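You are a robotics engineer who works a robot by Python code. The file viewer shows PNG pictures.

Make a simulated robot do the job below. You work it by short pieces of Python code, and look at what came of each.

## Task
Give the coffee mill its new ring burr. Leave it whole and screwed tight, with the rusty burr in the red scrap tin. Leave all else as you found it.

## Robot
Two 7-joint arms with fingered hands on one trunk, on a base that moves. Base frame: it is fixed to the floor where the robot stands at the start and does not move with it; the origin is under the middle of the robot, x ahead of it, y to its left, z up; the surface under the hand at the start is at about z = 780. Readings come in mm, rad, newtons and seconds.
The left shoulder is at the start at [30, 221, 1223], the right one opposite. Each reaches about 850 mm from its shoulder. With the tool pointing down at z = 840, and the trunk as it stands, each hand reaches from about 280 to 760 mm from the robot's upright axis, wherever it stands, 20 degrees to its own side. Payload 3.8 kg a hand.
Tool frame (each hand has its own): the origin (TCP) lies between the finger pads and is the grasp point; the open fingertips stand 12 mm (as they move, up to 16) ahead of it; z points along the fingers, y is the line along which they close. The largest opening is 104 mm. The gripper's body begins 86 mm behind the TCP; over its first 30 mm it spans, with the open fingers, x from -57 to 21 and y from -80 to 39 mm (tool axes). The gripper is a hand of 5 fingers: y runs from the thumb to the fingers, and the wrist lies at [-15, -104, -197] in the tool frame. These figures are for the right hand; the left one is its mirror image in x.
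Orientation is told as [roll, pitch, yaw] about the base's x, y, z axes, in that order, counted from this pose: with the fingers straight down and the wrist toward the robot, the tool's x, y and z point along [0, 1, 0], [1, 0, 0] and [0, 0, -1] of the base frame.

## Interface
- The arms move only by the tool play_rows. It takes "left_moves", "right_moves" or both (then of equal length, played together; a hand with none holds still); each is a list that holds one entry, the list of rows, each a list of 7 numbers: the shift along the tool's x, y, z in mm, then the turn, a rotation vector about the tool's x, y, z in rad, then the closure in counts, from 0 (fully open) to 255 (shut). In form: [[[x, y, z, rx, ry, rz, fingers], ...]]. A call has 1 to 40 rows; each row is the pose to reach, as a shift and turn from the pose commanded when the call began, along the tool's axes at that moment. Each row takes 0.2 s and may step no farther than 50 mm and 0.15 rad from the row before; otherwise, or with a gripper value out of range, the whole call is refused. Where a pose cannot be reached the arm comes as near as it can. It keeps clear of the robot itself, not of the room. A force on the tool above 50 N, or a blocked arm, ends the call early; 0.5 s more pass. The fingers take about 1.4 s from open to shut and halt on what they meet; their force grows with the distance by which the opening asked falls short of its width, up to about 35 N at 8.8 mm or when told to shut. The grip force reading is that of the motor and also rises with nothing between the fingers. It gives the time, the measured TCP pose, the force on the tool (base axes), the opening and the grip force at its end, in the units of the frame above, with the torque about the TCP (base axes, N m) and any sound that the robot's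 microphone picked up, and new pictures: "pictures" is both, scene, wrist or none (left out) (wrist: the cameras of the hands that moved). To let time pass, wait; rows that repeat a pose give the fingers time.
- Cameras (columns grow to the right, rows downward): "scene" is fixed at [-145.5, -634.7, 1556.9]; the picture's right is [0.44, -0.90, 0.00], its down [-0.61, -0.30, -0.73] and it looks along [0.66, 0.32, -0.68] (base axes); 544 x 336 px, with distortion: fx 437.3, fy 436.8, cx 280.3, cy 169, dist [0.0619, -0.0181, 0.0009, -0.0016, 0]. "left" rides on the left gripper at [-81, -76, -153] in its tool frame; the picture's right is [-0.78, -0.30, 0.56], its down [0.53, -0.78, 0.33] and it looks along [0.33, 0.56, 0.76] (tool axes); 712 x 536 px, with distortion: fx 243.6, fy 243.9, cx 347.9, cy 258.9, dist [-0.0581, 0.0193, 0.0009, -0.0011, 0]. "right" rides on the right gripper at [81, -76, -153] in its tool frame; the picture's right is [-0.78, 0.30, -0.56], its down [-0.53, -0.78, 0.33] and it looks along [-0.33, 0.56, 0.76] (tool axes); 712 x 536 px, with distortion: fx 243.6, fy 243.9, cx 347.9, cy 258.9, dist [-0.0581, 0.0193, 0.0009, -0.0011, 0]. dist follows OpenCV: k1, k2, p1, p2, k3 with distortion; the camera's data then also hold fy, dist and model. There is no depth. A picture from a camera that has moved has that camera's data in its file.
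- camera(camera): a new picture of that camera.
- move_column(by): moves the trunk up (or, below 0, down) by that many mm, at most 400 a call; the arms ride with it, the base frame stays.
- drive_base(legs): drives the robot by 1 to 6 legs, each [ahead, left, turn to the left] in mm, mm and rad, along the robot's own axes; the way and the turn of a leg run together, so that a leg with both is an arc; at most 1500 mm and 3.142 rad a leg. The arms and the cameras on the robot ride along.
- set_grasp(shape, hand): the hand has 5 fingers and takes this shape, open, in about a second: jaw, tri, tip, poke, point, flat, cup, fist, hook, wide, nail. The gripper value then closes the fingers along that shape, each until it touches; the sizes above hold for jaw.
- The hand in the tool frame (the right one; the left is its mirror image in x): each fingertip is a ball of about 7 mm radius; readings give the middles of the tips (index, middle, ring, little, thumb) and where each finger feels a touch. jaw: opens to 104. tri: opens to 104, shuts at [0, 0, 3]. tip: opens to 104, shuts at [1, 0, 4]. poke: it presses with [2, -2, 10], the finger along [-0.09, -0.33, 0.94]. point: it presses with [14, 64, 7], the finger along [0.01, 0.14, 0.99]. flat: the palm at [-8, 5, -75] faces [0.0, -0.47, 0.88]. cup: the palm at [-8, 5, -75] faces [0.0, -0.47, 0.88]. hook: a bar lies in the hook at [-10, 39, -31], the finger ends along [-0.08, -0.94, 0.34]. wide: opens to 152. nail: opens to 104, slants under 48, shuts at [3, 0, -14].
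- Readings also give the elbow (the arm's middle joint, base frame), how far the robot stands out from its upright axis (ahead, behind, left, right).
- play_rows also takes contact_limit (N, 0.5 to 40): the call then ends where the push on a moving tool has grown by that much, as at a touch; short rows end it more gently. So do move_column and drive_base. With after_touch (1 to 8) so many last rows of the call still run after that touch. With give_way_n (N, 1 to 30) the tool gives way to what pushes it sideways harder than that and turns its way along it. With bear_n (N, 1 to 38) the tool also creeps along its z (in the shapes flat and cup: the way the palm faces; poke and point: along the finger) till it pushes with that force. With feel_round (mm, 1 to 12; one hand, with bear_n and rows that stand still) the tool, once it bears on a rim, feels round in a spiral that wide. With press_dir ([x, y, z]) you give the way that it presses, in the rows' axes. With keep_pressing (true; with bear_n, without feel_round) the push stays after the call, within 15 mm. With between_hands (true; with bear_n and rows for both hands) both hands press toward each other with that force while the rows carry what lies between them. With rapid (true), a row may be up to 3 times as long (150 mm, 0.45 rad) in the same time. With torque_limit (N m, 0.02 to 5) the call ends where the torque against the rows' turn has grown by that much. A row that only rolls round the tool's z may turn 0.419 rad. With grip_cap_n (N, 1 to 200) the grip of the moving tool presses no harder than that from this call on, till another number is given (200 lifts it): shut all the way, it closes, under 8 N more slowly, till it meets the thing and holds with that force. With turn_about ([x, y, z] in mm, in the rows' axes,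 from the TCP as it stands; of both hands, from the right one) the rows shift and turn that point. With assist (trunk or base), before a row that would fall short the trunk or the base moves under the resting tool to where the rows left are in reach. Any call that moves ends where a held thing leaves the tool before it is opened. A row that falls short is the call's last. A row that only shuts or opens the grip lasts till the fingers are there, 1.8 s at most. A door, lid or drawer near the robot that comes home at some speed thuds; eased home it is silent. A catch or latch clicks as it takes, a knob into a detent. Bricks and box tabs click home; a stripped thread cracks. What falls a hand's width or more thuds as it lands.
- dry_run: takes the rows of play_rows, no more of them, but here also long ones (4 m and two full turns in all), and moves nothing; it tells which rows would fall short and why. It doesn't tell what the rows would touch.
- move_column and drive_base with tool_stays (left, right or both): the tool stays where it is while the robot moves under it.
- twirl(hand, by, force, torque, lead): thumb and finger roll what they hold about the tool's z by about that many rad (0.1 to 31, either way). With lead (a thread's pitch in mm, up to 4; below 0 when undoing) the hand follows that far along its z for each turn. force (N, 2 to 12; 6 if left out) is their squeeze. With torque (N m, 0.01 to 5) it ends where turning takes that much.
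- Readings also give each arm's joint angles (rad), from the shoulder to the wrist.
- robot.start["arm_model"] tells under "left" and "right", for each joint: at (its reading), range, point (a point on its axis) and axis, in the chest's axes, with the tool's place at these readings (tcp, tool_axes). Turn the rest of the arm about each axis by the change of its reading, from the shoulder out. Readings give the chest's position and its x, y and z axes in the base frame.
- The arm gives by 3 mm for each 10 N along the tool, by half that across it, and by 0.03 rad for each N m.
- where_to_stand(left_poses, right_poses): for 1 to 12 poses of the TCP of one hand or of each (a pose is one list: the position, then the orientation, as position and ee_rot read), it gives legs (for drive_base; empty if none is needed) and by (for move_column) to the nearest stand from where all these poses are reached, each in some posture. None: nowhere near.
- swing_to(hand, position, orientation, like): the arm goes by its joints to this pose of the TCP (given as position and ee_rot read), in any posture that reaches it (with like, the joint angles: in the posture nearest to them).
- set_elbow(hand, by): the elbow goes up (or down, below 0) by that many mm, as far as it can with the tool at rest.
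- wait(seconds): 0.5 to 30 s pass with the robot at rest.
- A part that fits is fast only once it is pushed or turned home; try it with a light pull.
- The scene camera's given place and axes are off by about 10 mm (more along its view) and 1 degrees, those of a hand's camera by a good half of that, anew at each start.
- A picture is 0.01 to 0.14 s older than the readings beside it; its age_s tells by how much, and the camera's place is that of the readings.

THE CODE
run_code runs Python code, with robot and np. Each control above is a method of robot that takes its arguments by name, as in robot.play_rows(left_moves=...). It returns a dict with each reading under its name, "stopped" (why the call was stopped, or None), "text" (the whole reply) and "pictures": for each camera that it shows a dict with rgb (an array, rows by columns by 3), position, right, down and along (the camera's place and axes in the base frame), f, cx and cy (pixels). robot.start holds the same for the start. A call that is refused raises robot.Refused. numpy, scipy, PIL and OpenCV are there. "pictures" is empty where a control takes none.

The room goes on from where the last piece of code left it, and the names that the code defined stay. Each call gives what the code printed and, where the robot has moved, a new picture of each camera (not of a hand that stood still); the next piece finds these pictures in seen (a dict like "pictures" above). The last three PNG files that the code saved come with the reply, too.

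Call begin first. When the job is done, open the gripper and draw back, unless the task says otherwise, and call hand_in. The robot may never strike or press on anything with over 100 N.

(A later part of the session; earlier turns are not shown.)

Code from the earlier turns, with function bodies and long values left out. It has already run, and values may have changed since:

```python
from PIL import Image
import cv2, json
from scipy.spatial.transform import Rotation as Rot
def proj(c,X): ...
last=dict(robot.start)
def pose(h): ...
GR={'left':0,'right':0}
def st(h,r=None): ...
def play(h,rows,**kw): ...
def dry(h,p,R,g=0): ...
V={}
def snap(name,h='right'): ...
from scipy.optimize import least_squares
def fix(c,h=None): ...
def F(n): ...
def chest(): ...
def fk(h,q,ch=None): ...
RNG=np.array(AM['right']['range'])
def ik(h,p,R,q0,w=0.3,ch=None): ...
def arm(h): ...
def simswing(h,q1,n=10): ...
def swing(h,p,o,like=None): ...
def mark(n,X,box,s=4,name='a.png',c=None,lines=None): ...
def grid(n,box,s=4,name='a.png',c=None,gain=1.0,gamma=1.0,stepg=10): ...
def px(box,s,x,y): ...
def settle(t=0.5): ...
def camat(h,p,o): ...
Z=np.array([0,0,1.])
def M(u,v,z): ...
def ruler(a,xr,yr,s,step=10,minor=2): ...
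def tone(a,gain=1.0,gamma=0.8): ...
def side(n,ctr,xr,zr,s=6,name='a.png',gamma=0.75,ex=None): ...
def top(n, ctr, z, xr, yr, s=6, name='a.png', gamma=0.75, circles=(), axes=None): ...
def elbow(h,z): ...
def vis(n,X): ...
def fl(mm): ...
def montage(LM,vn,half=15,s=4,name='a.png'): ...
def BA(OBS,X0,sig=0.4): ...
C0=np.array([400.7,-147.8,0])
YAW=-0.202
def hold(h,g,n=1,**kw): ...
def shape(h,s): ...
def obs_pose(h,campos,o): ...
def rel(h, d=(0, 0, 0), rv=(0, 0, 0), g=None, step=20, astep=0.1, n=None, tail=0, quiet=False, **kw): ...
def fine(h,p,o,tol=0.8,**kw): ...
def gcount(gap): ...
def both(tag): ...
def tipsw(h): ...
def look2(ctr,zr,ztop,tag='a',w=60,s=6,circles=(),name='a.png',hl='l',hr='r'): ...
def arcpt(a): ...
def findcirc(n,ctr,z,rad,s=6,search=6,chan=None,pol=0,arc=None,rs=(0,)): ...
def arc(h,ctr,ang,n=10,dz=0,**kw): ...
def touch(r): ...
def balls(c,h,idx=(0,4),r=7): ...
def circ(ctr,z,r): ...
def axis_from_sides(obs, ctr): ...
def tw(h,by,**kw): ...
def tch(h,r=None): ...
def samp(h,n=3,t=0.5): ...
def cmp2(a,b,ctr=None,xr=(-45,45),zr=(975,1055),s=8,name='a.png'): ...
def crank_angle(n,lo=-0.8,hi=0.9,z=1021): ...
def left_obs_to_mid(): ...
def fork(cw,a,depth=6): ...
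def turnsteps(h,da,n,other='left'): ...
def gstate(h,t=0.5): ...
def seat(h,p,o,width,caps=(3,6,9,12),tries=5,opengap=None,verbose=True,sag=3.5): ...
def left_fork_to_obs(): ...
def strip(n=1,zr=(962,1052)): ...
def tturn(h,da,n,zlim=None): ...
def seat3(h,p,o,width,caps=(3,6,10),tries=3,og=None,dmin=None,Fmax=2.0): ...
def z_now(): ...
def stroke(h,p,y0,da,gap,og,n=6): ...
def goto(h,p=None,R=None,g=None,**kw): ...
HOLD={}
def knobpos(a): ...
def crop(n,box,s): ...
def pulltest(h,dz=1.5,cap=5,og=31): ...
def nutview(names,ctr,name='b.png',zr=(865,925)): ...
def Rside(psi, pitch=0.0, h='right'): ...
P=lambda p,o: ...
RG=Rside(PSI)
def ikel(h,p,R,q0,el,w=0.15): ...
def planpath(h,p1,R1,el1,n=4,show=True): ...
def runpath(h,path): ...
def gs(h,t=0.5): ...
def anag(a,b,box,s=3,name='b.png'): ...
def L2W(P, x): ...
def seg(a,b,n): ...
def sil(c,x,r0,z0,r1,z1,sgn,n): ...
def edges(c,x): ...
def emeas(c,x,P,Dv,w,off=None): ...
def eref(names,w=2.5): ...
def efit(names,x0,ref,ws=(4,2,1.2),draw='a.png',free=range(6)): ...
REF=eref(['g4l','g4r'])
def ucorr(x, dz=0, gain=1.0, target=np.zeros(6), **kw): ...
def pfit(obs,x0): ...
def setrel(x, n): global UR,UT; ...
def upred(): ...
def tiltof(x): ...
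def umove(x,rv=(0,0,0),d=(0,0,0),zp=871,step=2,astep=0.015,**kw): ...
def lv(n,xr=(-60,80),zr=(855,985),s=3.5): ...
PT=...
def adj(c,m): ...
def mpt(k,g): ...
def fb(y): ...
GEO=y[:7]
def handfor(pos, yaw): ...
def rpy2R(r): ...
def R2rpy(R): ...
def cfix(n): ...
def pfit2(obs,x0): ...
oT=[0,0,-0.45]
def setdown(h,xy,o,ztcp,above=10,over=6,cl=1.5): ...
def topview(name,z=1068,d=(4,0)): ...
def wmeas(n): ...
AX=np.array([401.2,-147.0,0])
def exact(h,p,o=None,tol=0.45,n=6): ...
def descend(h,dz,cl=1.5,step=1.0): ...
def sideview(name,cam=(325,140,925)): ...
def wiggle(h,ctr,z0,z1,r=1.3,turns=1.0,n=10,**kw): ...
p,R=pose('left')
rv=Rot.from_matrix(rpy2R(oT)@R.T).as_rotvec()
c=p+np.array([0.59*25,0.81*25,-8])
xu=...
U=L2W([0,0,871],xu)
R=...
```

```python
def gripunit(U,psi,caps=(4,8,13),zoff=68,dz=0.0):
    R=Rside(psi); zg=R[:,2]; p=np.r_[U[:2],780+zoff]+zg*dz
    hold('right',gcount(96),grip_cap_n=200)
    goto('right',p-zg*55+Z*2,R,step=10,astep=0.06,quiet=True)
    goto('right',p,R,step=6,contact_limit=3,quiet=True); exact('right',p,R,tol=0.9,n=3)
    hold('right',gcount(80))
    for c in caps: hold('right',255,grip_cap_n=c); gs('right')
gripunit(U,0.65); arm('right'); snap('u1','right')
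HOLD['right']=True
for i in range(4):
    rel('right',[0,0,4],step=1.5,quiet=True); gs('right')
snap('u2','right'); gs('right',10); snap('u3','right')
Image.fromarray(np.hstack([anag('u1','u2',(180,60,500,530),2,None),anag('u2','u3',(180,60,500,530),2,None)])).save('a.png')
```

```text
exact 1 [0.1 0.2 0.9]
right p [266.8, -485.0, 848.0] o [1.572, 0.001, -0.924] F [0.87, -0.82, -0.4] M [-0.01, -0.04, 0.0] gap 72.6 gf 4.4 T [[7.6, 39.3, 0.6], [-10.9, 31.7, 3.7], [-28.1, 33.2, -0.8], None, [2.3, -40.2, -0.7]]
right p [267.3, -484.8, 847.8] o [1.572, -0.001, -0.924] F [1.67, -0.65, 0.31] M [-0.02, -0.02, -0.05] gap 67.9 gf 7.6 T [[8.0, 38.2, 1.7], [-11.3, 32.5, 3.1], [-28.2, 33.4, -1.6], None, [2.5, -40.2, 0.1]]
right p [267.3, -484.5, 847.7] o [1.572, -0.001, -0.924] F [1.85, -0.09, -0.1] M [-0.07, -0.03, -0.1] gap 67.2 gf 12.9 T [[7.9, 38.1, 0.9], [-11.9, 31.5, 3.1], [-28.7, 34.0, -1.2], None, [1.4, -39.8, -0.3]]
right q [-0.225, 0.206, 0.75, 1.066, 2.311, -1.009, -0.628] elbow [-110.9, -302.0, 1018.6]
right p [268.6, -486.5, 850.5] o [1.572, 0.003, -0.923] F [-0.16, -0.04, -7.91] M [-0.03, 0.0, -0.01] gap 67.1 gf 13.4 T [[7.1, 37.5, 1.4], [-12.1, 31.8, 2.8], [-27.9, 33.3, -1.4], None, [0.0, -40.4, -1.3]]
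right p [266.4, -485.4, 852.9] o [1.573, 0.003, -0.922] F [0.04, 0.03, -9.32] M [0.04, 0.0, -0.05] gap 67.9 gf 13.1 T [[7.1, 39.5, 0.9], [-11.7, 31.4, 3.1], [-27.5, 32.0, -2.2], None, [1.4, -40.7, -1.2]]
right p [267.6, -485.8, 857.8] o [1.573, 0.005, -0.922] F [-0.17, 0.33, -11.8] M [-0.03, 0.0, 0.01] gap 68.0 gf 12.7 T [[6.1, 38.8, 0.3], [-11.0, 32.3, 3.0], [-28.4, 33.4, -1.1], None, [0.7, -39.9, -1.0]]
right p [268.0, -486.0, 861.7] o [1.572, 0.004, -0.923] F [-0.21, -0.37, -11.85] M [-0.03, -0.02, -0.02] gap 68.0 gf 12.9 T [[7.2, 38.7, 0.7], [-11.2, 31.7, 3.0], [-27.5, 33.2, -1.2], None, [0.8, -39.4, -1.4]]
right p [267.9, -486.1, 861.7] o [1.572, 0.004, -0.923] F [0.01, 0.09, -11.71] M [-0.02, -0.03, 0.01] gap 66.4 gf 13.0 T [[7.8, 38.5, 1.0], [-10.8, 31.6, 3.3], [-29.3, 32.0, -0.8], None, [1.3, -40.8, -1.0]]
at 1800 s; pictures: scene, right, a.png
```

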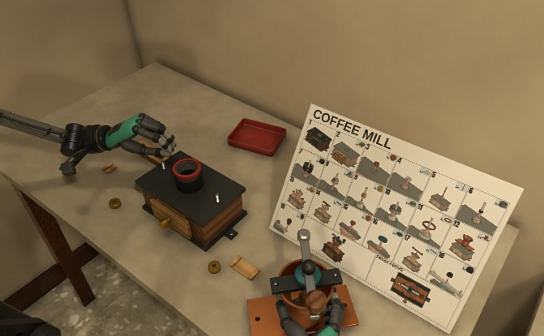

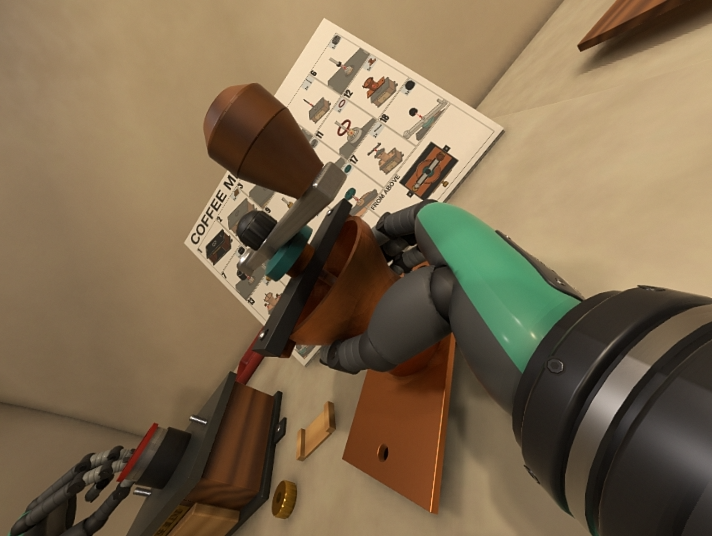

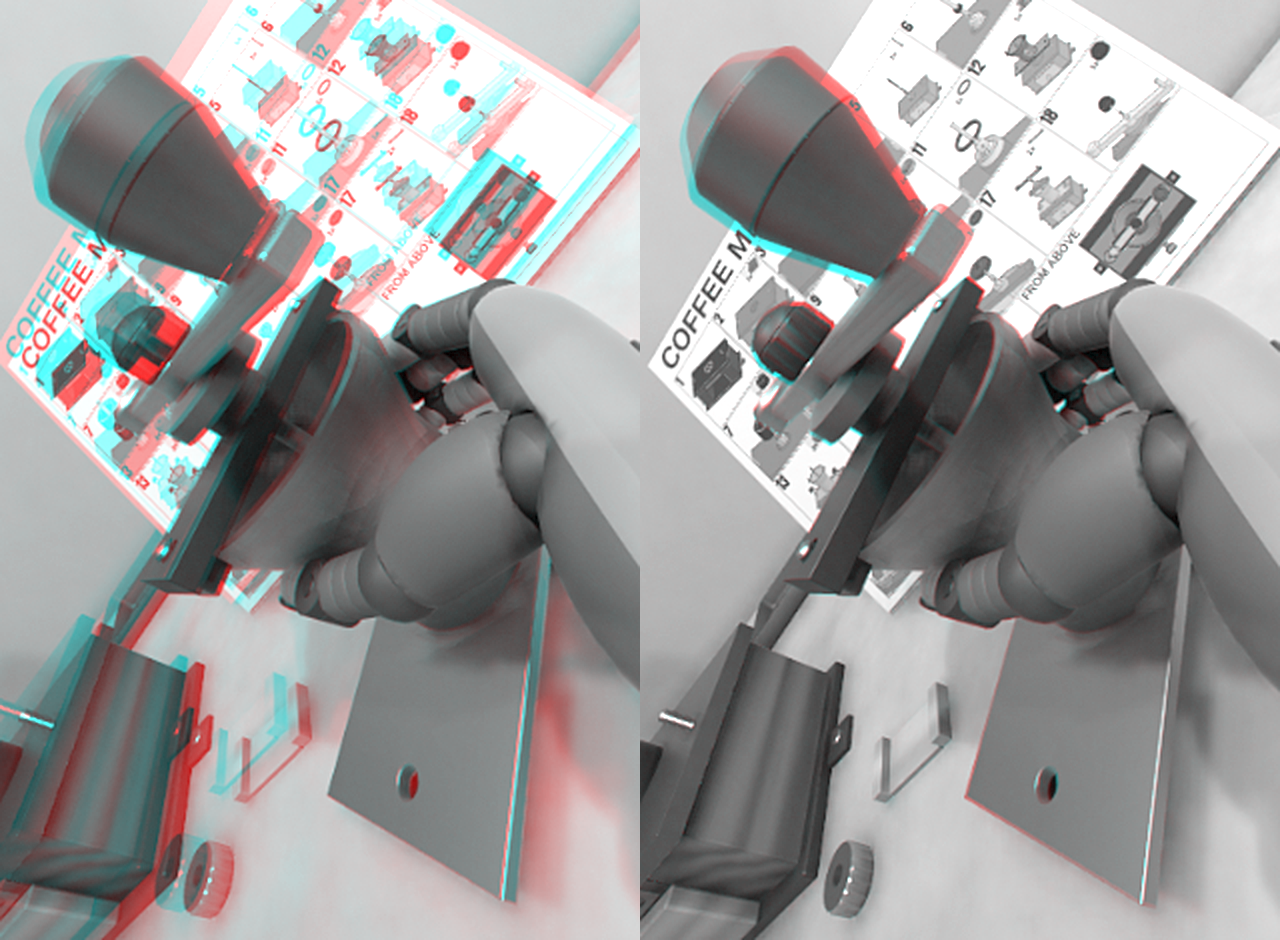

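```python
KP={'pBL':None,'pFL':None,'hL':None,'bFR':None,'bFRb':None,'bBL':None,'bFLb':None,'pinL':[0,53,987],'pinR':[0,-53,987]}
def kp(k): return mpt(k,GEO) if KP[k] is None else KP[k]
def gray(n): return cv2.cvtColor(np.asarray(V[n]['rgb']).astype(np.uint8),cv2.COLOR_RGB2GRAY)
def track(n0,x0,n1,win=9):
    P=np.array([kp(k) for k in KP]); c0=cfix(n0); c1=cfix(n1); q0=proj(c0,L2W(P,x0)).astype(np.float32)
    S=3; g0=cv2.resize(gray(n0),None,fx=S,fy=S,interpolation=cv2.INTER_CUBIC); g1=cv2.resize(gray(n1),None,fx=S,fy=S,interpolation=cv2.INTER_CUBIC)
    q1,ok,err=cv2.calcOpticalFlowPyrLK(g0,g1,(q0+0.5)*S-0.5,None,winSize=(win*S,win*S),maxLevel=1); q1=(q1+0.5)/S-0.5
    a,b=V[n0],V[n1]; Ru=b['tR']@a['tR'].T@Rot.from_rotvec(x0[3:]).as_matrix(); o=np.r_[C0[:2],871]
    xi=np.r_[b['tp']+b['tR']@a['tR'].T@(o+x0[:3]-a['tp'])-o,Rot.from_matrix(Ru).as_rotvec()]
    s=least_squares(lambda x:(proj(c1,L2W(P,x))-q1).ravel(),xi,loss='cauchy',f_scale=0.3,x_scale=[1,1,1,.01,.01,.01])
    return s.x,(q1-q0).round(1),np.median(abs(s.fun))
def inhand(x,n):
    c=V[n]; ax=c['tR'].T@Rot.from_rotvec(x[3:]).as_matrix(); return c['tR'].T@(L2W([0,0,939],x)-c['tp']),ax[:,2],np.arctan2(ax[1,0],ax[2,0])
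x1=pfit2([('u3','pBL',(343.5,458.5)),('u3','pFL',(432,511)),('u3','hL',(383.5,452.5)),('u3','bFR',(346.5,199.5)),('u3','bBL',(250.5,348))],np.array([-132,-337,-78,0,0,0.84]))
x=x1; prev='u3'; print(inhand(x,'u3'))
for n in ('u2','u1'):
    xx,d,r_=track('u3',x1,n); print(n,inhand(xx,n),r_)
for i in range(3):
    settle(10); n='u4_%d'%i; snap(n,'right'); x,d,r_=track(prev,x,n); prev=n; print(n,inhand(x,n),tiltof(x),r_,last['right_finger_gap'])
gs('right'); anag('u3',prev,(180,60,500,530),2,'a.png');
```

```text
[-133.323 -336.315  -79.914    0.031   -0.01     0.85 ] tilt [ 0.032  0.004 -0.   ] [[-0.8, 0.3], [-0.3, 0.2], [0.5, -0.1], [-0.8, -0.5], [2.7, -0.0]]
(array([-2.648, -0.018, -0.304]), array([ 1.   ,  0.024, -0.015]), np.float64(-0.20218569965104444))
u2 (array([-2.78 ,  0.281,  0.349]), array([ 1.   ,  0.018, -0.004]), np.float64(-0.20297641455332208)) 0.1479401794409796
u1 (array([-1.828,  2.511, -0.787]), array([1.   , 0.011, 0.005]), np.float64(-0.20156096724373893)) 0.14149157591859307
u4_0 (array([-2.714,  0.076, -0.047]), array([ 1.   ,  0.022, -0.02 ]), np.float64(-0.19987179702275507)) [ 0.034 -0.001  0.   ] 0.047436794027817086 68.1
u4_1 (array([-2.562, -0.182, -0.565]), array([ 0.999,  0.022, -0.023]), np.float64(-0.20075378184401954)) [ 0.035 -0.004  0.   ] 0.08359074014705925 66.3
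u4_2 (array([-2.671,  0.11 , -0.43 ]), array([ 0.999,  0.023, -0.027]), np.float64(-0.20069876681564175)) [ 0.038 -0.006  0.   ] 0.06347725339608701 66.6
right p [267.9, -486.1, 861.7] o [1.572, 0.004, -0.923] F [-0.13, 0.12, -11.75] M [0.0, -0.01, 0.02] gap 66.6 gf 12.6 T [[7.4, 39.2, 0.9], [-11.2, 32.5, 1.3], [-29.7, 32.0, -1.0], None, [1.3, -40.5, -1.6]]
at 1831 s; pictures: scene, a.png
```

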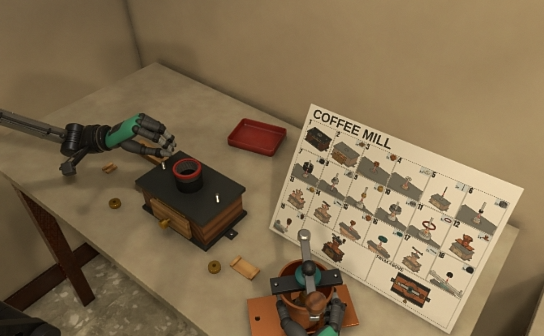

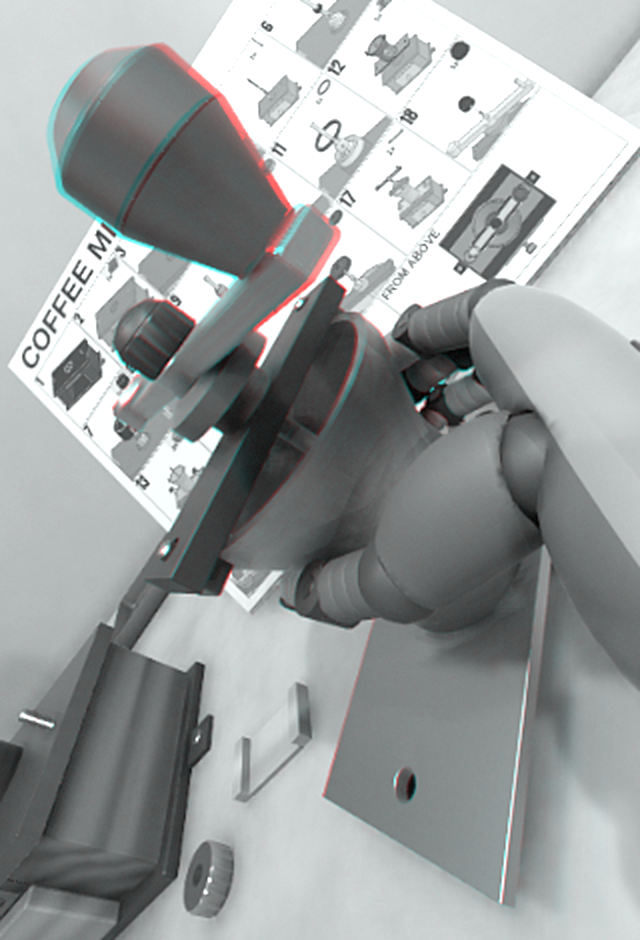

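```python
Uc=L2W([0,0,939],x)
r=arc('right',Uc,-0.85,n=20); gs('right'); arm('right'); snap('u5','right'); x,d,r_=track(prev,x,'u5'); print(inhand(x,'u5'),x,tiltof(x),r_)
rel('right',[0,0,-6],step=2,quiet=True); gs('right')
for i in range(6):
    rel('right',[0,0,-2],quiet=True); r=settle(0.5); Fm=np.array(r['right_mean force']); print(r['right_position'],Fm,r['right_moment'])
    if Fm[2]>-3: break
snap('u6','right')
```

```text
right pos [ 268.5 -484.6  863.6] rot [1.573, -0.003, -1.77] F [0.3, -0.8, -11.4] M [-0.03, -0.05, 0.01] gap 66.0 gf 13.4 stop: None
  | right joints allow a turn about the tool's z of: [2.618, -2.269]
right p [268.6, -484.6, 863.5] o [1.573, -0.003, -1.77] F [-0.11, -0.1, -11.6] M [-0.02, -0.04, -0.02] gap 66.0 gf 12.9 T [[7.1, 38.4, -1.0], [-11.0, 32.6, 2.6], [-27.3, 31.6, 0.4], None, [1.2, -40.0, -2.1]]
right q [1.038, -0.201, 2.566, 1.52, 1.159, -1.386, -0.944] elbow [168.3, -180.9, 1125.1]
(array([-4.198,  2.23 ,  1.278]), array([ 0.997,  0.051, -0.05 ]), np.float64(-0.2078417211659417)) [-127.151 -336.762  -79.517    0.036   -0.061    0.01 ] [ 0.037 -0.061  0.   ] 1.3747710807620024
right p [268.0, -486.5, 857.0] o [1.573, -0.003, -1.77] F [-0.26, 0.26, -11.53] M [0.0, -0.04, -0.01] gap 66.0 gf 12.7 T [[6.2, 39.4, -0.8], [-11.0, 31.7, 3.2], [-28.2, 32.2, -0.9], None, [1.3, -40.0, -2.0]]
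[267.2, -485.2, 856.2] [  0.05  -0.15 -10.07] [0.02, -0.01, -0.02]
[268.1, -485.5, 854.6] [ 0.5   0.01 -9.23] [-0.01, -0.03, 0.02]
[267.9, -485.8, 853.0] [ 0.    0.1  -9.02] [-0.03, -0.02, -0.02]
[267.9, -485.4, 850.5] [ 0.59  0.38 -7.25] [-0.19, 0.06, 0.01]
[267.8, -485.7, 850.0] [ 1.36 -0.01 -5.74] [-0.11, 0.06, 0.02]
[268.2, -486.7, 848.3] [ 1.58 -0.87 -4.2 ] [-0.17, 0.04, 0.04]
at 1846 s; pictures: scene, right
```

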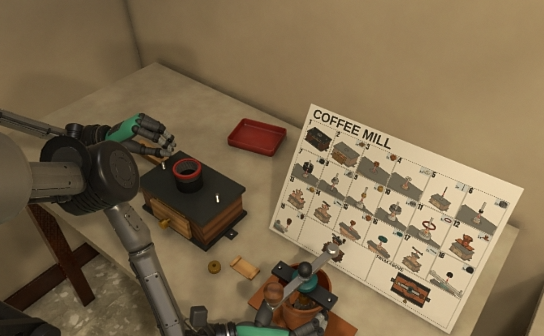

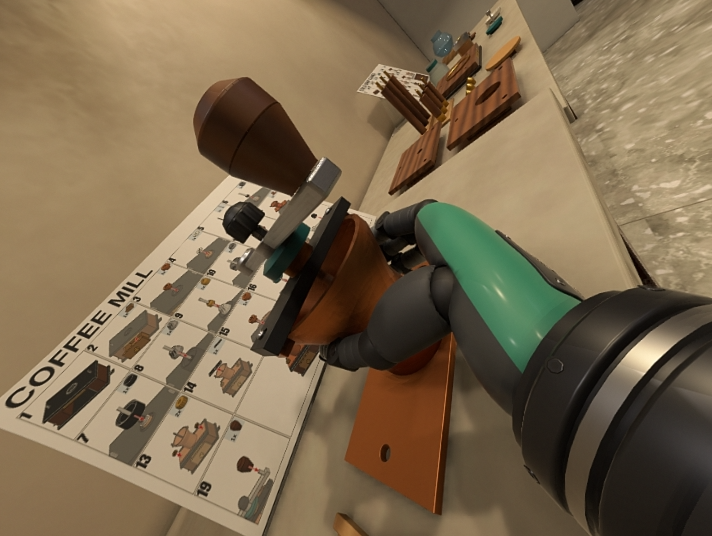

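```python
rel('right',[0,0,-1.5],quiet=True); gs('right')
HOLD['right']=False
hold('right',255,grip_cap_n=5)
play('right',[[0,0,0,0,0,0,int(g)] for g in np.linspace(gcount(70),gcount(96),6)]); gs('right')
p,R=pose('right')
r=dry('right',p+Z*6-R[:,2]*62,R)
if 'every row' in r['text']: goto('right',p+Z*6-R[:,2]*62,R,step=8,quiet=True)
arm('right'); elbow('right',1010); st('right')
```

```text
right p [268.1, -486.5, 847.7] o [1.572, -0.01, -1.768] F [2.36, -0.88, -2.03] M [-0.17, 0.04, 0.06] gap 64.8 gf 13.1 T [[7.3, 37.7, 1.9], [-11.4, 31.2, 1.7], [-27.1, 31.4, -1.1], None, [1.9, -40.0, -1.0]]
right p [268.3, -486.4, 846.1] o [1.574, 0.002, -1.766] F [0.14, 0.16, 0.03] M [-0.03, -0.02, -0.01] gap 94.3 gf 0.1 T []
every row is in reach
right fingertips at the last pose, as now bent (base frame): [[200.0, -528.0, 856.0], [200.0, -528.0, 839.0], [196.0, -527.0, 822.0], [179.0, -523.0, 807.0], [221.0, -419.0, 850.0]]
right q [0.916, -0.237, 2.567, 1.55, 1.234, -1.454, -0.848] elbow [146.1, -166.5, 1098.8]
right q [0.794, -0.377, 2.36, 1.546, 1.412, -1.295, -0.808] elbow [117.8, -130.9, 1081.2]
  | right hand out of reach, approached as far as the arm can: row 1
right pos [ 207.  -473.2  849.6] rot [1.574, 0.001, -1.763] F [0.3, 0.3, 0.5] M [-0.02, 0.03, 0.01] gap 94.4 gf 0.0 stop: None
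at 1855 s; pictures: scene, right
```

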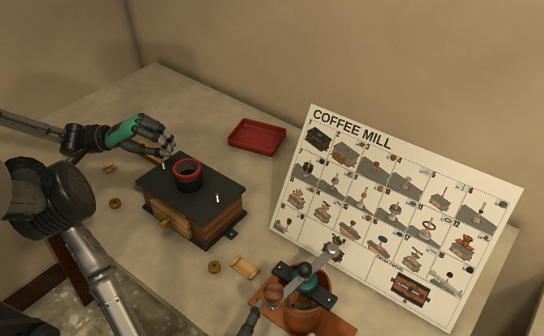

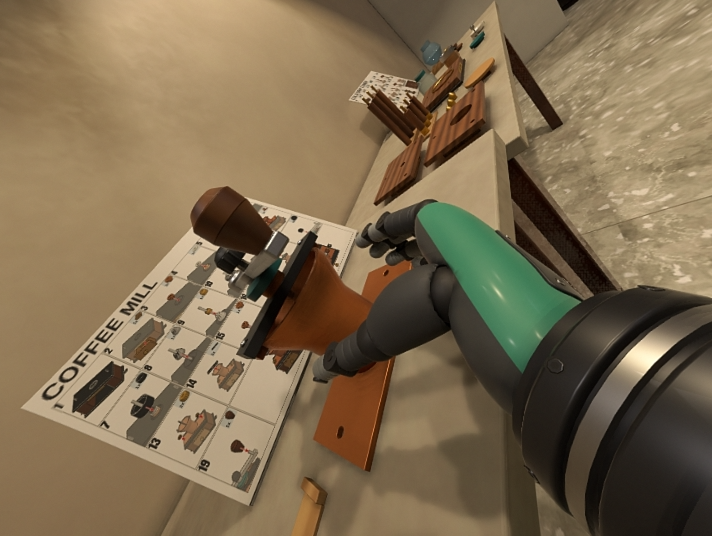

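```python
snap('u7','right')
xu=pfit2([('u7','pBL',(314,440)),('u7','pFL',(366,469)),('u7','hL',(339.5,433)),('u7','hR',(391,271.5)),('u7','bFR',(313,232)),('u7','bBL',(238.5,353))],np.array([-132,-337,-91,0,0,0.0]))
U=L2W([0,0,871],xu); print(U,'plate yaw',YAW+xu[5])
def ikq(h,p,R,q0,j,val):
    def f(q):
        pp,RR,pts,_=fk(h,q); return np.r_[pp-p,Rot.from_matrix(RR@R.T).as_rotvec()*200,30*(q[j]-val),0.2*(q-q0)]
    s=least_squares(f,np.clip(q0,RNG[:,0]+2e-2,RNG[:,1]-2e-2),bounds=(RNG[:,0]+1e-2,RNG[:,1]-1e-2),max_nfev=100)
    return s.x,np.linalg.norm(s.fun[:6])
def chain(h,wps,q=None):
    q=np.array(last[h+'_joint angles']) if q is None else q; out=[]
    for p,R,j,val in wps:
        qp=q; q,e=ikq(h,p,R,q,j,val); _,_,pts,_=fk(h,q); pa=fk(h,qp)[0]; pm=fk(h,(q+qp)/2)[0]
        print(p.round(),'q',q.round(2),round(e,1),'elbow',pts[3].round(),'dev',(pm-(pa+p)/2).round()); out.append((p,R,q))
    return out
wps=[]
for psi,q3 in ((0.05,2.35),(0.3,2.3),(0.5,2.1),(0.6,1.8),(0.6,1.5),(0.6,1.2),(0.6,0.9),(0.55,0.6),(0.45,0.3),(0.35,0.05)):
    R=Rside(psi); wps.append((np.r_[U[:2],858]-R[:,2]*68,R,2,q3))
path=chain('right',wps)
```

```text
[-136.457 -334.464  -91.845    0.016    0.008    0.006] tilt [ 0.016  0.008 -0.   ] [[0.5, -0.4], [-0.6, 1.1], [2.4, -0.5], [-2.0, 2.3], [0.0, -0.6], [-0.1, -0.3]]
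[ 264.243 -482.264  779.155] plate yaw -0.19643621669359346
[ 196. -486.  858.] q [ 0.72 -0.23  2.35  1.53  1.17 -1.52 -0.65] 0.0 elbow [ 108. -175. 1063.] dev [ 2. -1.  1.]
[ 199. -502.  858.] q [ 0.64 -0.05  2.3   1.38  0.96 -1.7  -0.6 ] 0.0 elbow [  92. -229. 1048.] dev [ 2. -1. -1.]
[ 205. -515.  858.] q [ 0.48  0.04  2.1   1.2   0.99 -1.72 -0.54] 0.0 elbow [  54. -257. 1031.] dev [ 1. -3.  2.]
[ 208. -521.  858.] q [ 0.28  0.06  1.8   1.09  1.25 -1.62 -0.47] 0.0 elbow [   5. -266. 1016.] dev [-0. -4.  3.]
[ 208. -521.  858.] q [ 0.08  0.04  1.5   1.09  1.57 -1.44 -0.44] 0.0 elbow [ -43. -262. 1008.] dev [-0. -4.  2.]
[ 208. -521.  858.] q [-0.12  0.09  1.2   1.09  1.9  -1.26 -0.47] 0.0 elbow [ -92. -273. 1011.] dev [ 0. -3.  3.]
[ 208. -521.  858.] q [-0.3   0.19  0.9   1.09  2.28 -1.1  -0.57] 0.0 elbow [-135. -299. 1024.] dev [ 1. -3.  4.]
[ 206. -518.  858.] q [-0.49  0.32  0.6   1.15  2.77 -0.92 -0.79] 0.0 elbow [-174. -328. 1048.] dev [ 2. -3.  6.]
[ 203. -512.  858.] q [-0.53  0.25  0.59  1.25  2.85 -0.82 -0.87] 0.8 elbow [-188. -308. 1048.] dev [ 0.  0. -0.]
[ 200. -506.  858.] q [-0.54  0.14  0.63  1.34  2.85 -0.74 -0.92] 1.5 elbow [-195. -279. 1042.] dev [ 1.  1. -0.]
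at 1855 s; pictures: none, as the robot has not moved
```

```python
wps=[]
for psi,q3 in ((0.05,2.35),(0.3,2.3),(0.5,2.1),(0.6,1.8),(0.6,1.5),(0.6,1.2),(0.6,0.95),(0.48,0.85),(0.35,0.8)):
    R=Rside(psi); wps.append((np.r_[U[:2],860]-R[:,2]*70,R,2,q3))
path=chain('right',wps)
runpath('right',path); settle(); snap('u8','right')
grid('u8',(190,150,450,490),s=3.4,name='a.png',gamma=0.7)
```

```text
[ 194. -486.  860.] q [ 0.72 -0.23  2.35  1.54  1.17 -1.53 -0.65] 0.0 elbow [ 108. -174. 1064.] dev [ 2. -1.  1.]
[ 197. -503.  860.] q [ 0.64 -0.05  2.3   1.39  0.96 -1.71 -0.6 ] 0.0 elbow [  92. -229. 1049.] dev [ 2. -0. -1.]
[ 203. -516.  860.] q [ 0.48  0.04  2.1   1.21  1.   -1.73 -0.53] 0.0 elbow [  54. -257. 1031.] dev [ 1. -3.  2.]
[ 206. -522.  860.] q [ 0.28  0.06  1.8   1.1   1.25 -1.62 -0.46] 0.0 elbow [   5. -266. 1016.] dev [-0. -4.  3.]
[ 206. -522.  860.] q [ 0.08  0.04  1.5   1.1   1.57 -1.44 -0.43] 0.0 elbow [ -44. -262. 1008.] dev [-0. -4.  2.]
[ 206. -522.  860.] q [-0.12  0.09  1.2   1.1   1.9  -1.26 -0.46] 0.0 elbow [ -93. -273. 1011.] dev [ 0. -3.  3.]
[ 206. -522.  860.] q [-0.28  0.17  0.95  1.1   2.21 -1.12 -0.54] 0.0 elbow [-130. -294. 1022.] dev [ 1. -2.  3.]
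[ 202. -515.  860.] q [-0.39  0.11  0.85  1.23  2.4  -0.94 -0.63] 0.0 elbow [-158. -274. 1026.] dev [ 0. -1.  0.]
[ 198. -506.  860.] q [-0.44  0.02  0.8   1.35  2.54 -0.8  -0.75] 0.0 elbow [-175. -249. 1028.] dev [ 0. -0.  0.]
right pos [ 196.9 -505.9  859.8] rot [1.571, -0.001, -1.219] F [-0.3, -0.7, 0.3] M [-0.02, -0.02, 0.02] gap 94.4 gf 0.1 stop: None
right q [-0.419, -0.002, 0.84, 1.354, 2.473, -0.817, -0.712] elbow [-167.9, -240.8, 1023.0]
at 1865 s; pictures: scene, right, a.png
```

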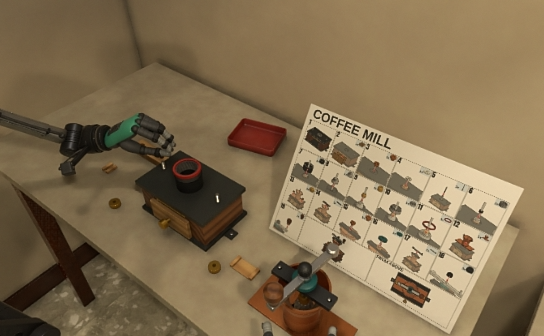

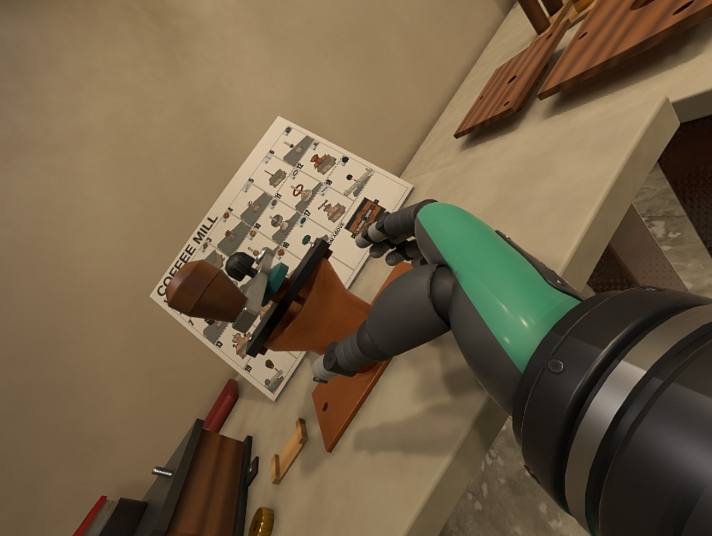

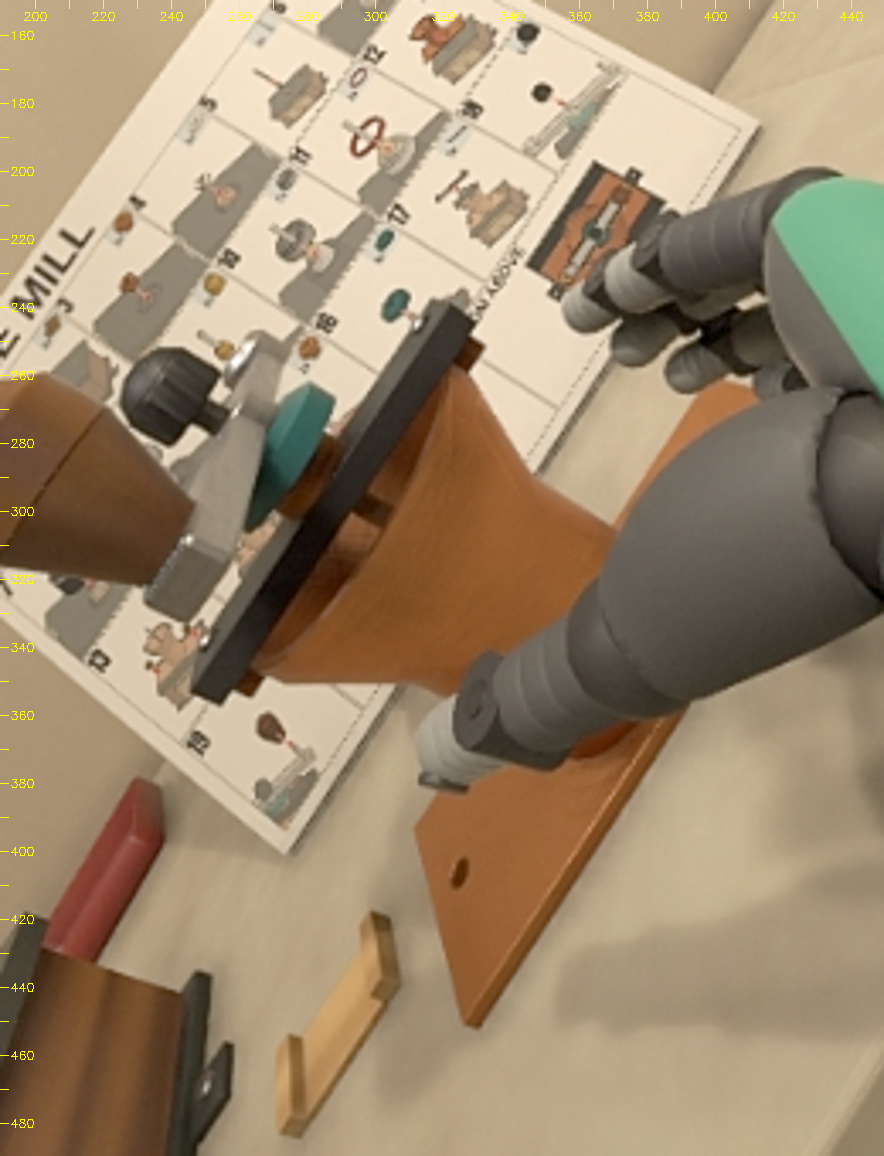

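```python
xu=pfit2([('u8','pBL',(312.1,394.4)),('u8','pFL',(326.5,450.9)),('u8','hL',(325,406.5)),('u8','pBR',(397.6,263.5)),('u8','bFR',(322.1,238.8)),('u8','bFRb',(329.7,245)),('u8','bFL',(246.2,352.9)),('u8','bFLb',(255.3,357.4))],np.array([-132,-337,-91,0,0,0.0]))
U=L2W([0,0,871],xu); print(U,'plate yaw',YAW+xu[5])
def dryp(h,wps):
    pa,Ra=pose(h); rows=[]
    for p,R in wps: rows.append([*(Ra.T@(np.array(p,float)-pa)).tolist(),*Rot.from_matrix(Ra.T@R).as_rotvec().tolist(),GR[h]])
    t=robot.dry_run(**{h+'_moves':[rows]})['text']; print(t.split('\n')[0]); return 'every row' in t
dryp('right',[(np.r_[U[:2],848],RG),(np.r_[U[:2],900],RG),([320,-400,1010],RG),([390,-260,1030],RG),([401,-147.5,1030],RG),([401,-147.5,940],RG)])
```

```text
[-132.93  -335.593  -91.504    0.005    0.005    0.025] tilt [ 0.005  0.005 -0.   ] [[-0.5, 0.2], [-0.0, -0.2], [0.5, 0.6], [0.0, -2.1], [-0.1, 0.8], [0.2, 0.2], [-0.1, -0.2], [-0.1, -0.4]]
[ 267.77  -483.393  779.496] plate yaw -0.17748189502690837
every row is in reach
at 1865 s; pictures: scene
```

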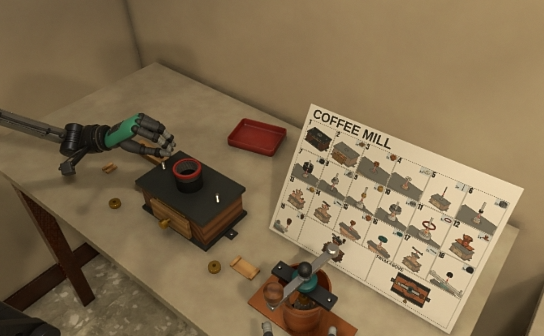

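```python
oO3=[0,-1.1,-1.0]; pO3=obs_pose('left',[330,98,912],oO3); print(pO3)
goto('left',pO3+np.array([0,20,25]),oO3,step=15,quiet=True); goto('left',pO3,oO3,step=8,contact_limit=3,quiet=True); settle(); arm('left'); snap('v0l','left')
gripunit(np.array([267.9,-484.0]),0.375,dz=1.0); arm('right'); snap('v0r','right')
HOLD['right']=True
for i in range(2):
    rel('right',[0,0,10],step=1.5,quiet=True); gs('right')
snap('v1r','right'); anag('v0r','v1r',(160,60,500,530),2,'a.png');
```

```text
[490.458  -1.982 910.332]
left q [0.946, 0.372, -1.747, 0.801, 0.834, 0.97, 0.405] elbow [157.7, 296.5, 1123.9]
  exact 2 [-0.7 -0.8 -1.1]
right p [268.0, -484.6, 846.6] o [1.575, -0.001, -1.194] F [0.33, -1.6, -0.53] M [-0.05, -0.05, 0.01] gap 72.2 gf 3.9 T [[7.9, 37.3, 4.3], [-10.8, 30.7, 3.7], [-26.3, 30.8, -0.4], None, [2.3, -41.0, 1.3]]
right p [268.4, -484.8, 846.6] o [1.573, -0.002, -1.197] F [0.94, -0.75, 0.11] M [-0.06, 0.01, -0.08] gap 67.0 gf 7.9 T [[8.2, 36.9, 3.2], [-10.7, 31.2, 3.7], [-27.5, 31.0, 0.6], None, [2.1, -41.3, 1.7]]
right p [268.3, -484.7, 846.3] o [1.573, 0.0, -1.195] F [0.5, -0.74, 0.0] M [-0.16, -0.05, -0.03] gap 67.6 gf 13.2 T [[8.5, 35.8, 4.1], [-11.1, 31.2, 4.6], [-27.0, 31.2, -0.2], None, [1.6, -40.8, 2.8]]
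right q [-0.278, 0.017, 0.761, 1.274, 2.44, -0.745, -0.771] elbow [-130.1, -245.4, 1012.9]
right p [268.6, -485.4, 857.5] o [1.572, 0.005, -1.196] F [-0.04, -0.1, -10.69] M [-0.04, -0.04, 0.0] gap 68.0 gf 12.9 T [[6.0, 37.4, 4.3], [-11.5, 31.9, 4.0], [-28.0, 31.2, -0.6], None, [1.5, -41.4, 1.6]]
right p [267.9, -485.1, 867.5] o [1.573, 0.009, -1.196] F [-0.33, 0.09, -11.84] M [-0.01, -0.06, -0.04] gap 68.0 gf 13.6 T [[4.9, 36.8, 3.7], [-11.2, 31.4, 4.6], [-27.9, 30.2, 0.5], None, [1.5, -40.8, 1.9]]
at 1886 s; pictures: scene, right, left, a.png
```

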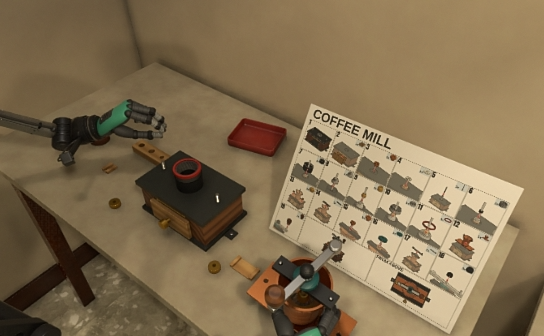

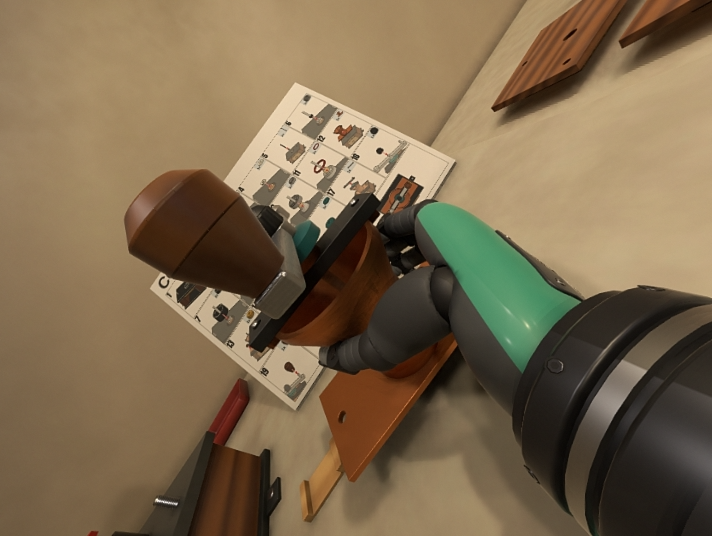

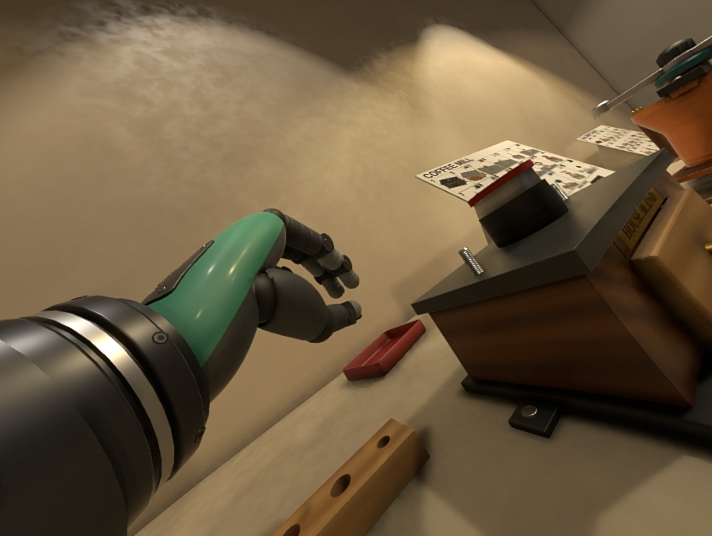

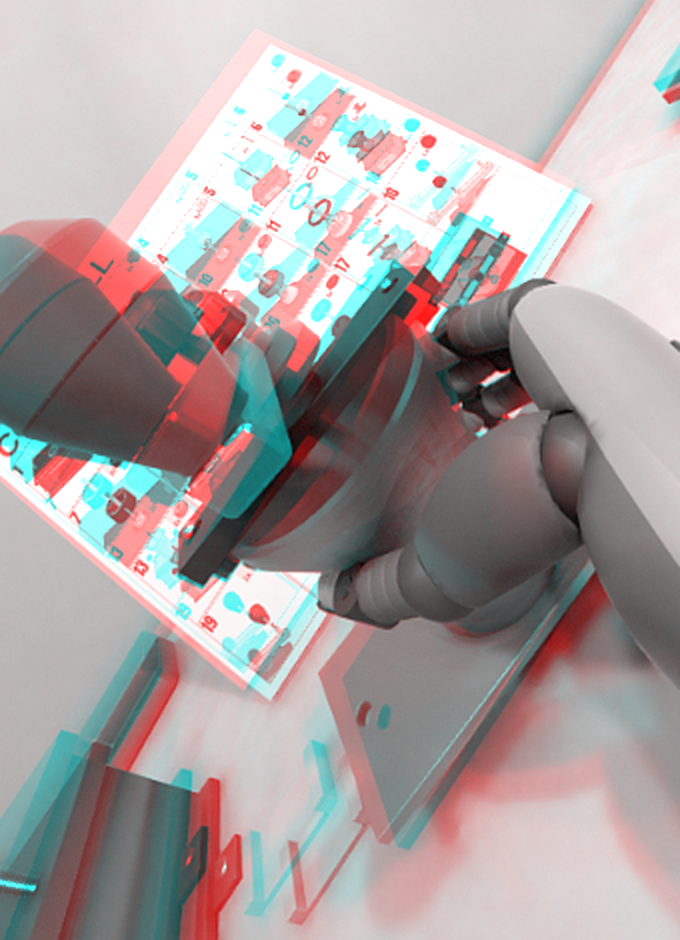

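```python
gs('right',8); snap('v2r','right'); gs('right',8); snap('v3r','right')
Image.fromarray(np.hstack([anag('v1r','v2r',(160,150,470,500),2.4,None),anag('v2r','v3r',(160,150,470,500),2.4,None)])).save('a.png')
```

```text
right p [267.9, -485.1, 867.5] o [1.573, 0.005, -1.196] F [0.0, 0.05, -11.59] M [-0.02, -0.11, 0.01] gap 67.4 gf 13.6 T [[5.6, 37.0, 3.4], [-10.9, 31.3, 4.2], [-28.1, 29.6, -0.1], None, [1.0, -41.7, 1.4]]
right p [267.9, -485.1, 867.5] o [1.573, 0.005, -1.196] F [-0.02, 0.03, -11.75] M [0.03, -0.09, -0.01] gap 68.1 gf 13.2 T [[7.2, 37.0, 4.0], [-10.8, 30.1, 4.1], [-28.0, 29.7, -0.2], None, [0.5, -41.5, 2.1]]
at 1902 s; pictures: scene, a.png
```

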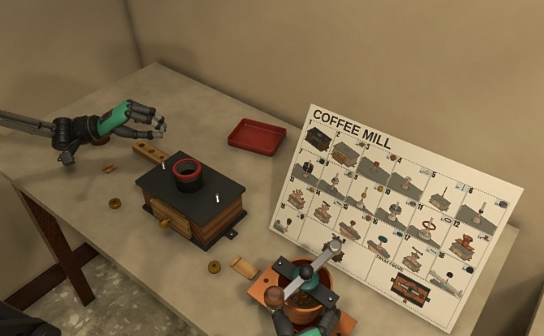

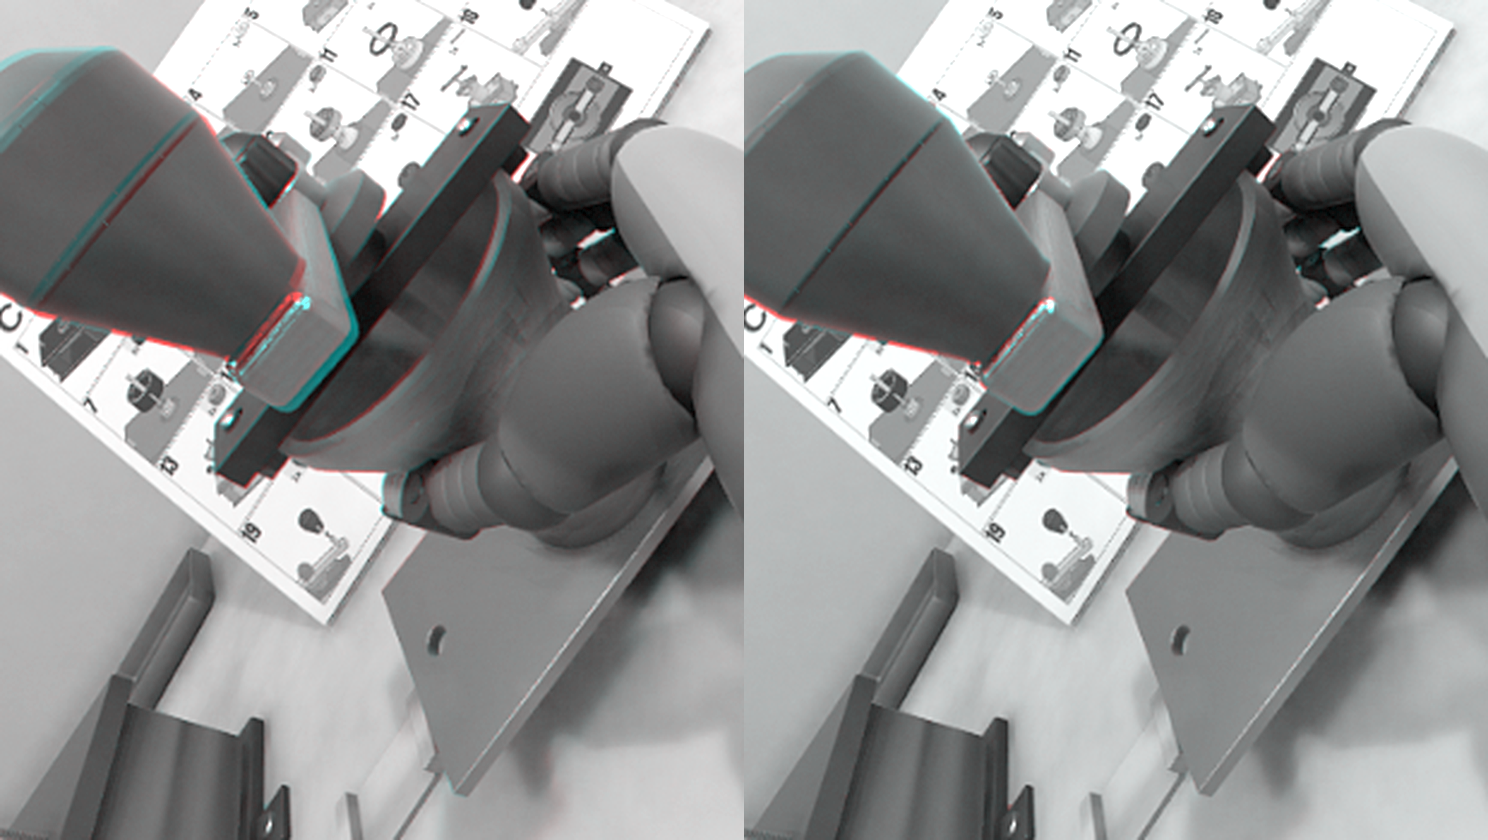

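```python
grid('v3r',(235,180,415,495),s=4,name='a.png',gamma=0.7)
xv=efit(['v3r'],np.r_[xu[:3]+[0,5,21],0.07,0.0,0.02],REF,ws=(4,2.5,1.5),draw='b.png'); print(tiltof(xv))
```

```text
fit [-133.25 -331.94  -71.39] [0.073 0.047 0.054] med res 0.64 inl 19/43
[ 0.072  0.049 -0.   ]
at 1902 s; pictures: a.png, b.png
```

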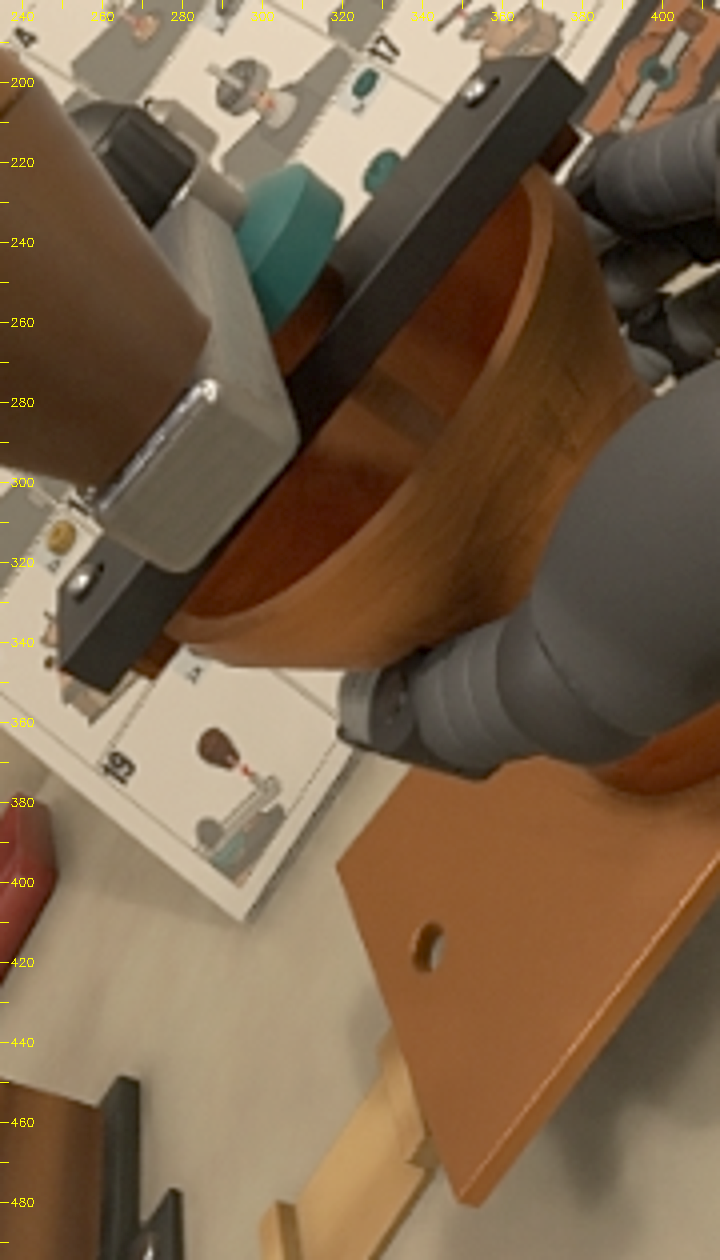

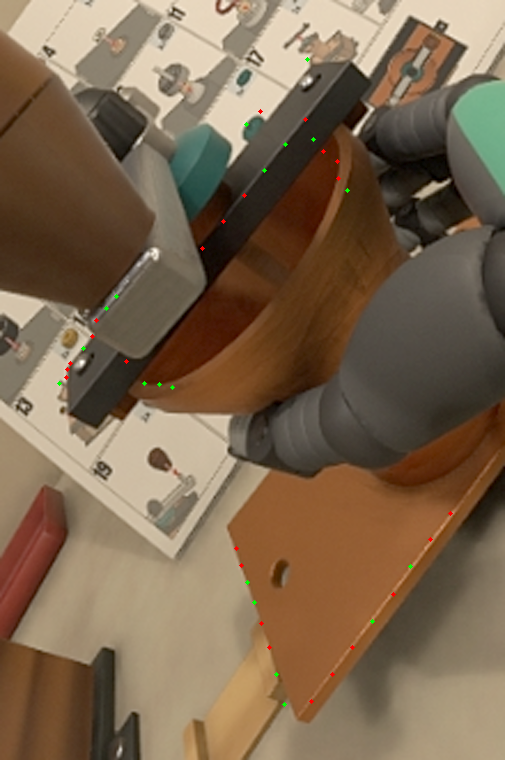

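```python
PT['bBR']=[12,-62,986]
xv=pfit2([('v3r','pBL',(318.7,396.7)),('v3r','pFL',(349.5,480.7)),('v3r','pFLb',(354.2,481.7)),('v3r','hL',(342,417)),('v3r','bFR',(372.2,194)),('v3r','bFRb',(381.5,202.7)),('v3r','bFL',(249,346.5)),('v3r','bFLb',(262,353.5)),('v3r','bBL',(249.7,329.2)),('v3r','bBR',(358.7,195))],np.r_[xu[:3]+[0,5,21],0.07,0.0,0.02])
setrel(xv,'v3r'); print(inhand(xv,'v3r'))
pa,Ra=handfor([268,-484,830],0.0); pb,Rb=handfor([320,-400,945],0.0); pc_,_=handfor([390,-260,960],0); pd,_=handfor([401,-147.5,955],0); pe,_=handfor([401,-147.5,872],0)
print(pa,R2rpy(Ra),pe)
ok=dryp('right',[(pa,Ra),(pb,Ra),(pc_,Ra),(pd,Ra),(pe,Ra)])
```

```text
[-128.359 -331.901  -73.731    0.071   -0.112    0.005] tilt [ 0.071 -0.111  0.   ] [[0.1, -0.4], [-0.2, -0.0], [0.5, 0.5], [0.2, -0.1], [0.4, -0.3], [0.2, 0.7], [0.3, 0.4], [-0.3, -0.1], [-0.2, -2.8], [-2.9, 0.2]]
(array([-2.827, -1.655, -2.696]), array([ 0.992,  0.02 , -0.127]), np.float64(0.372677974619215))
[ 271.409 -484.397  900.494] [ 1.443 -0.02  -1.2  ] [ 404.409 -147.897  942.494]
every row is in reach
at 1902 s; pictures: scene
```

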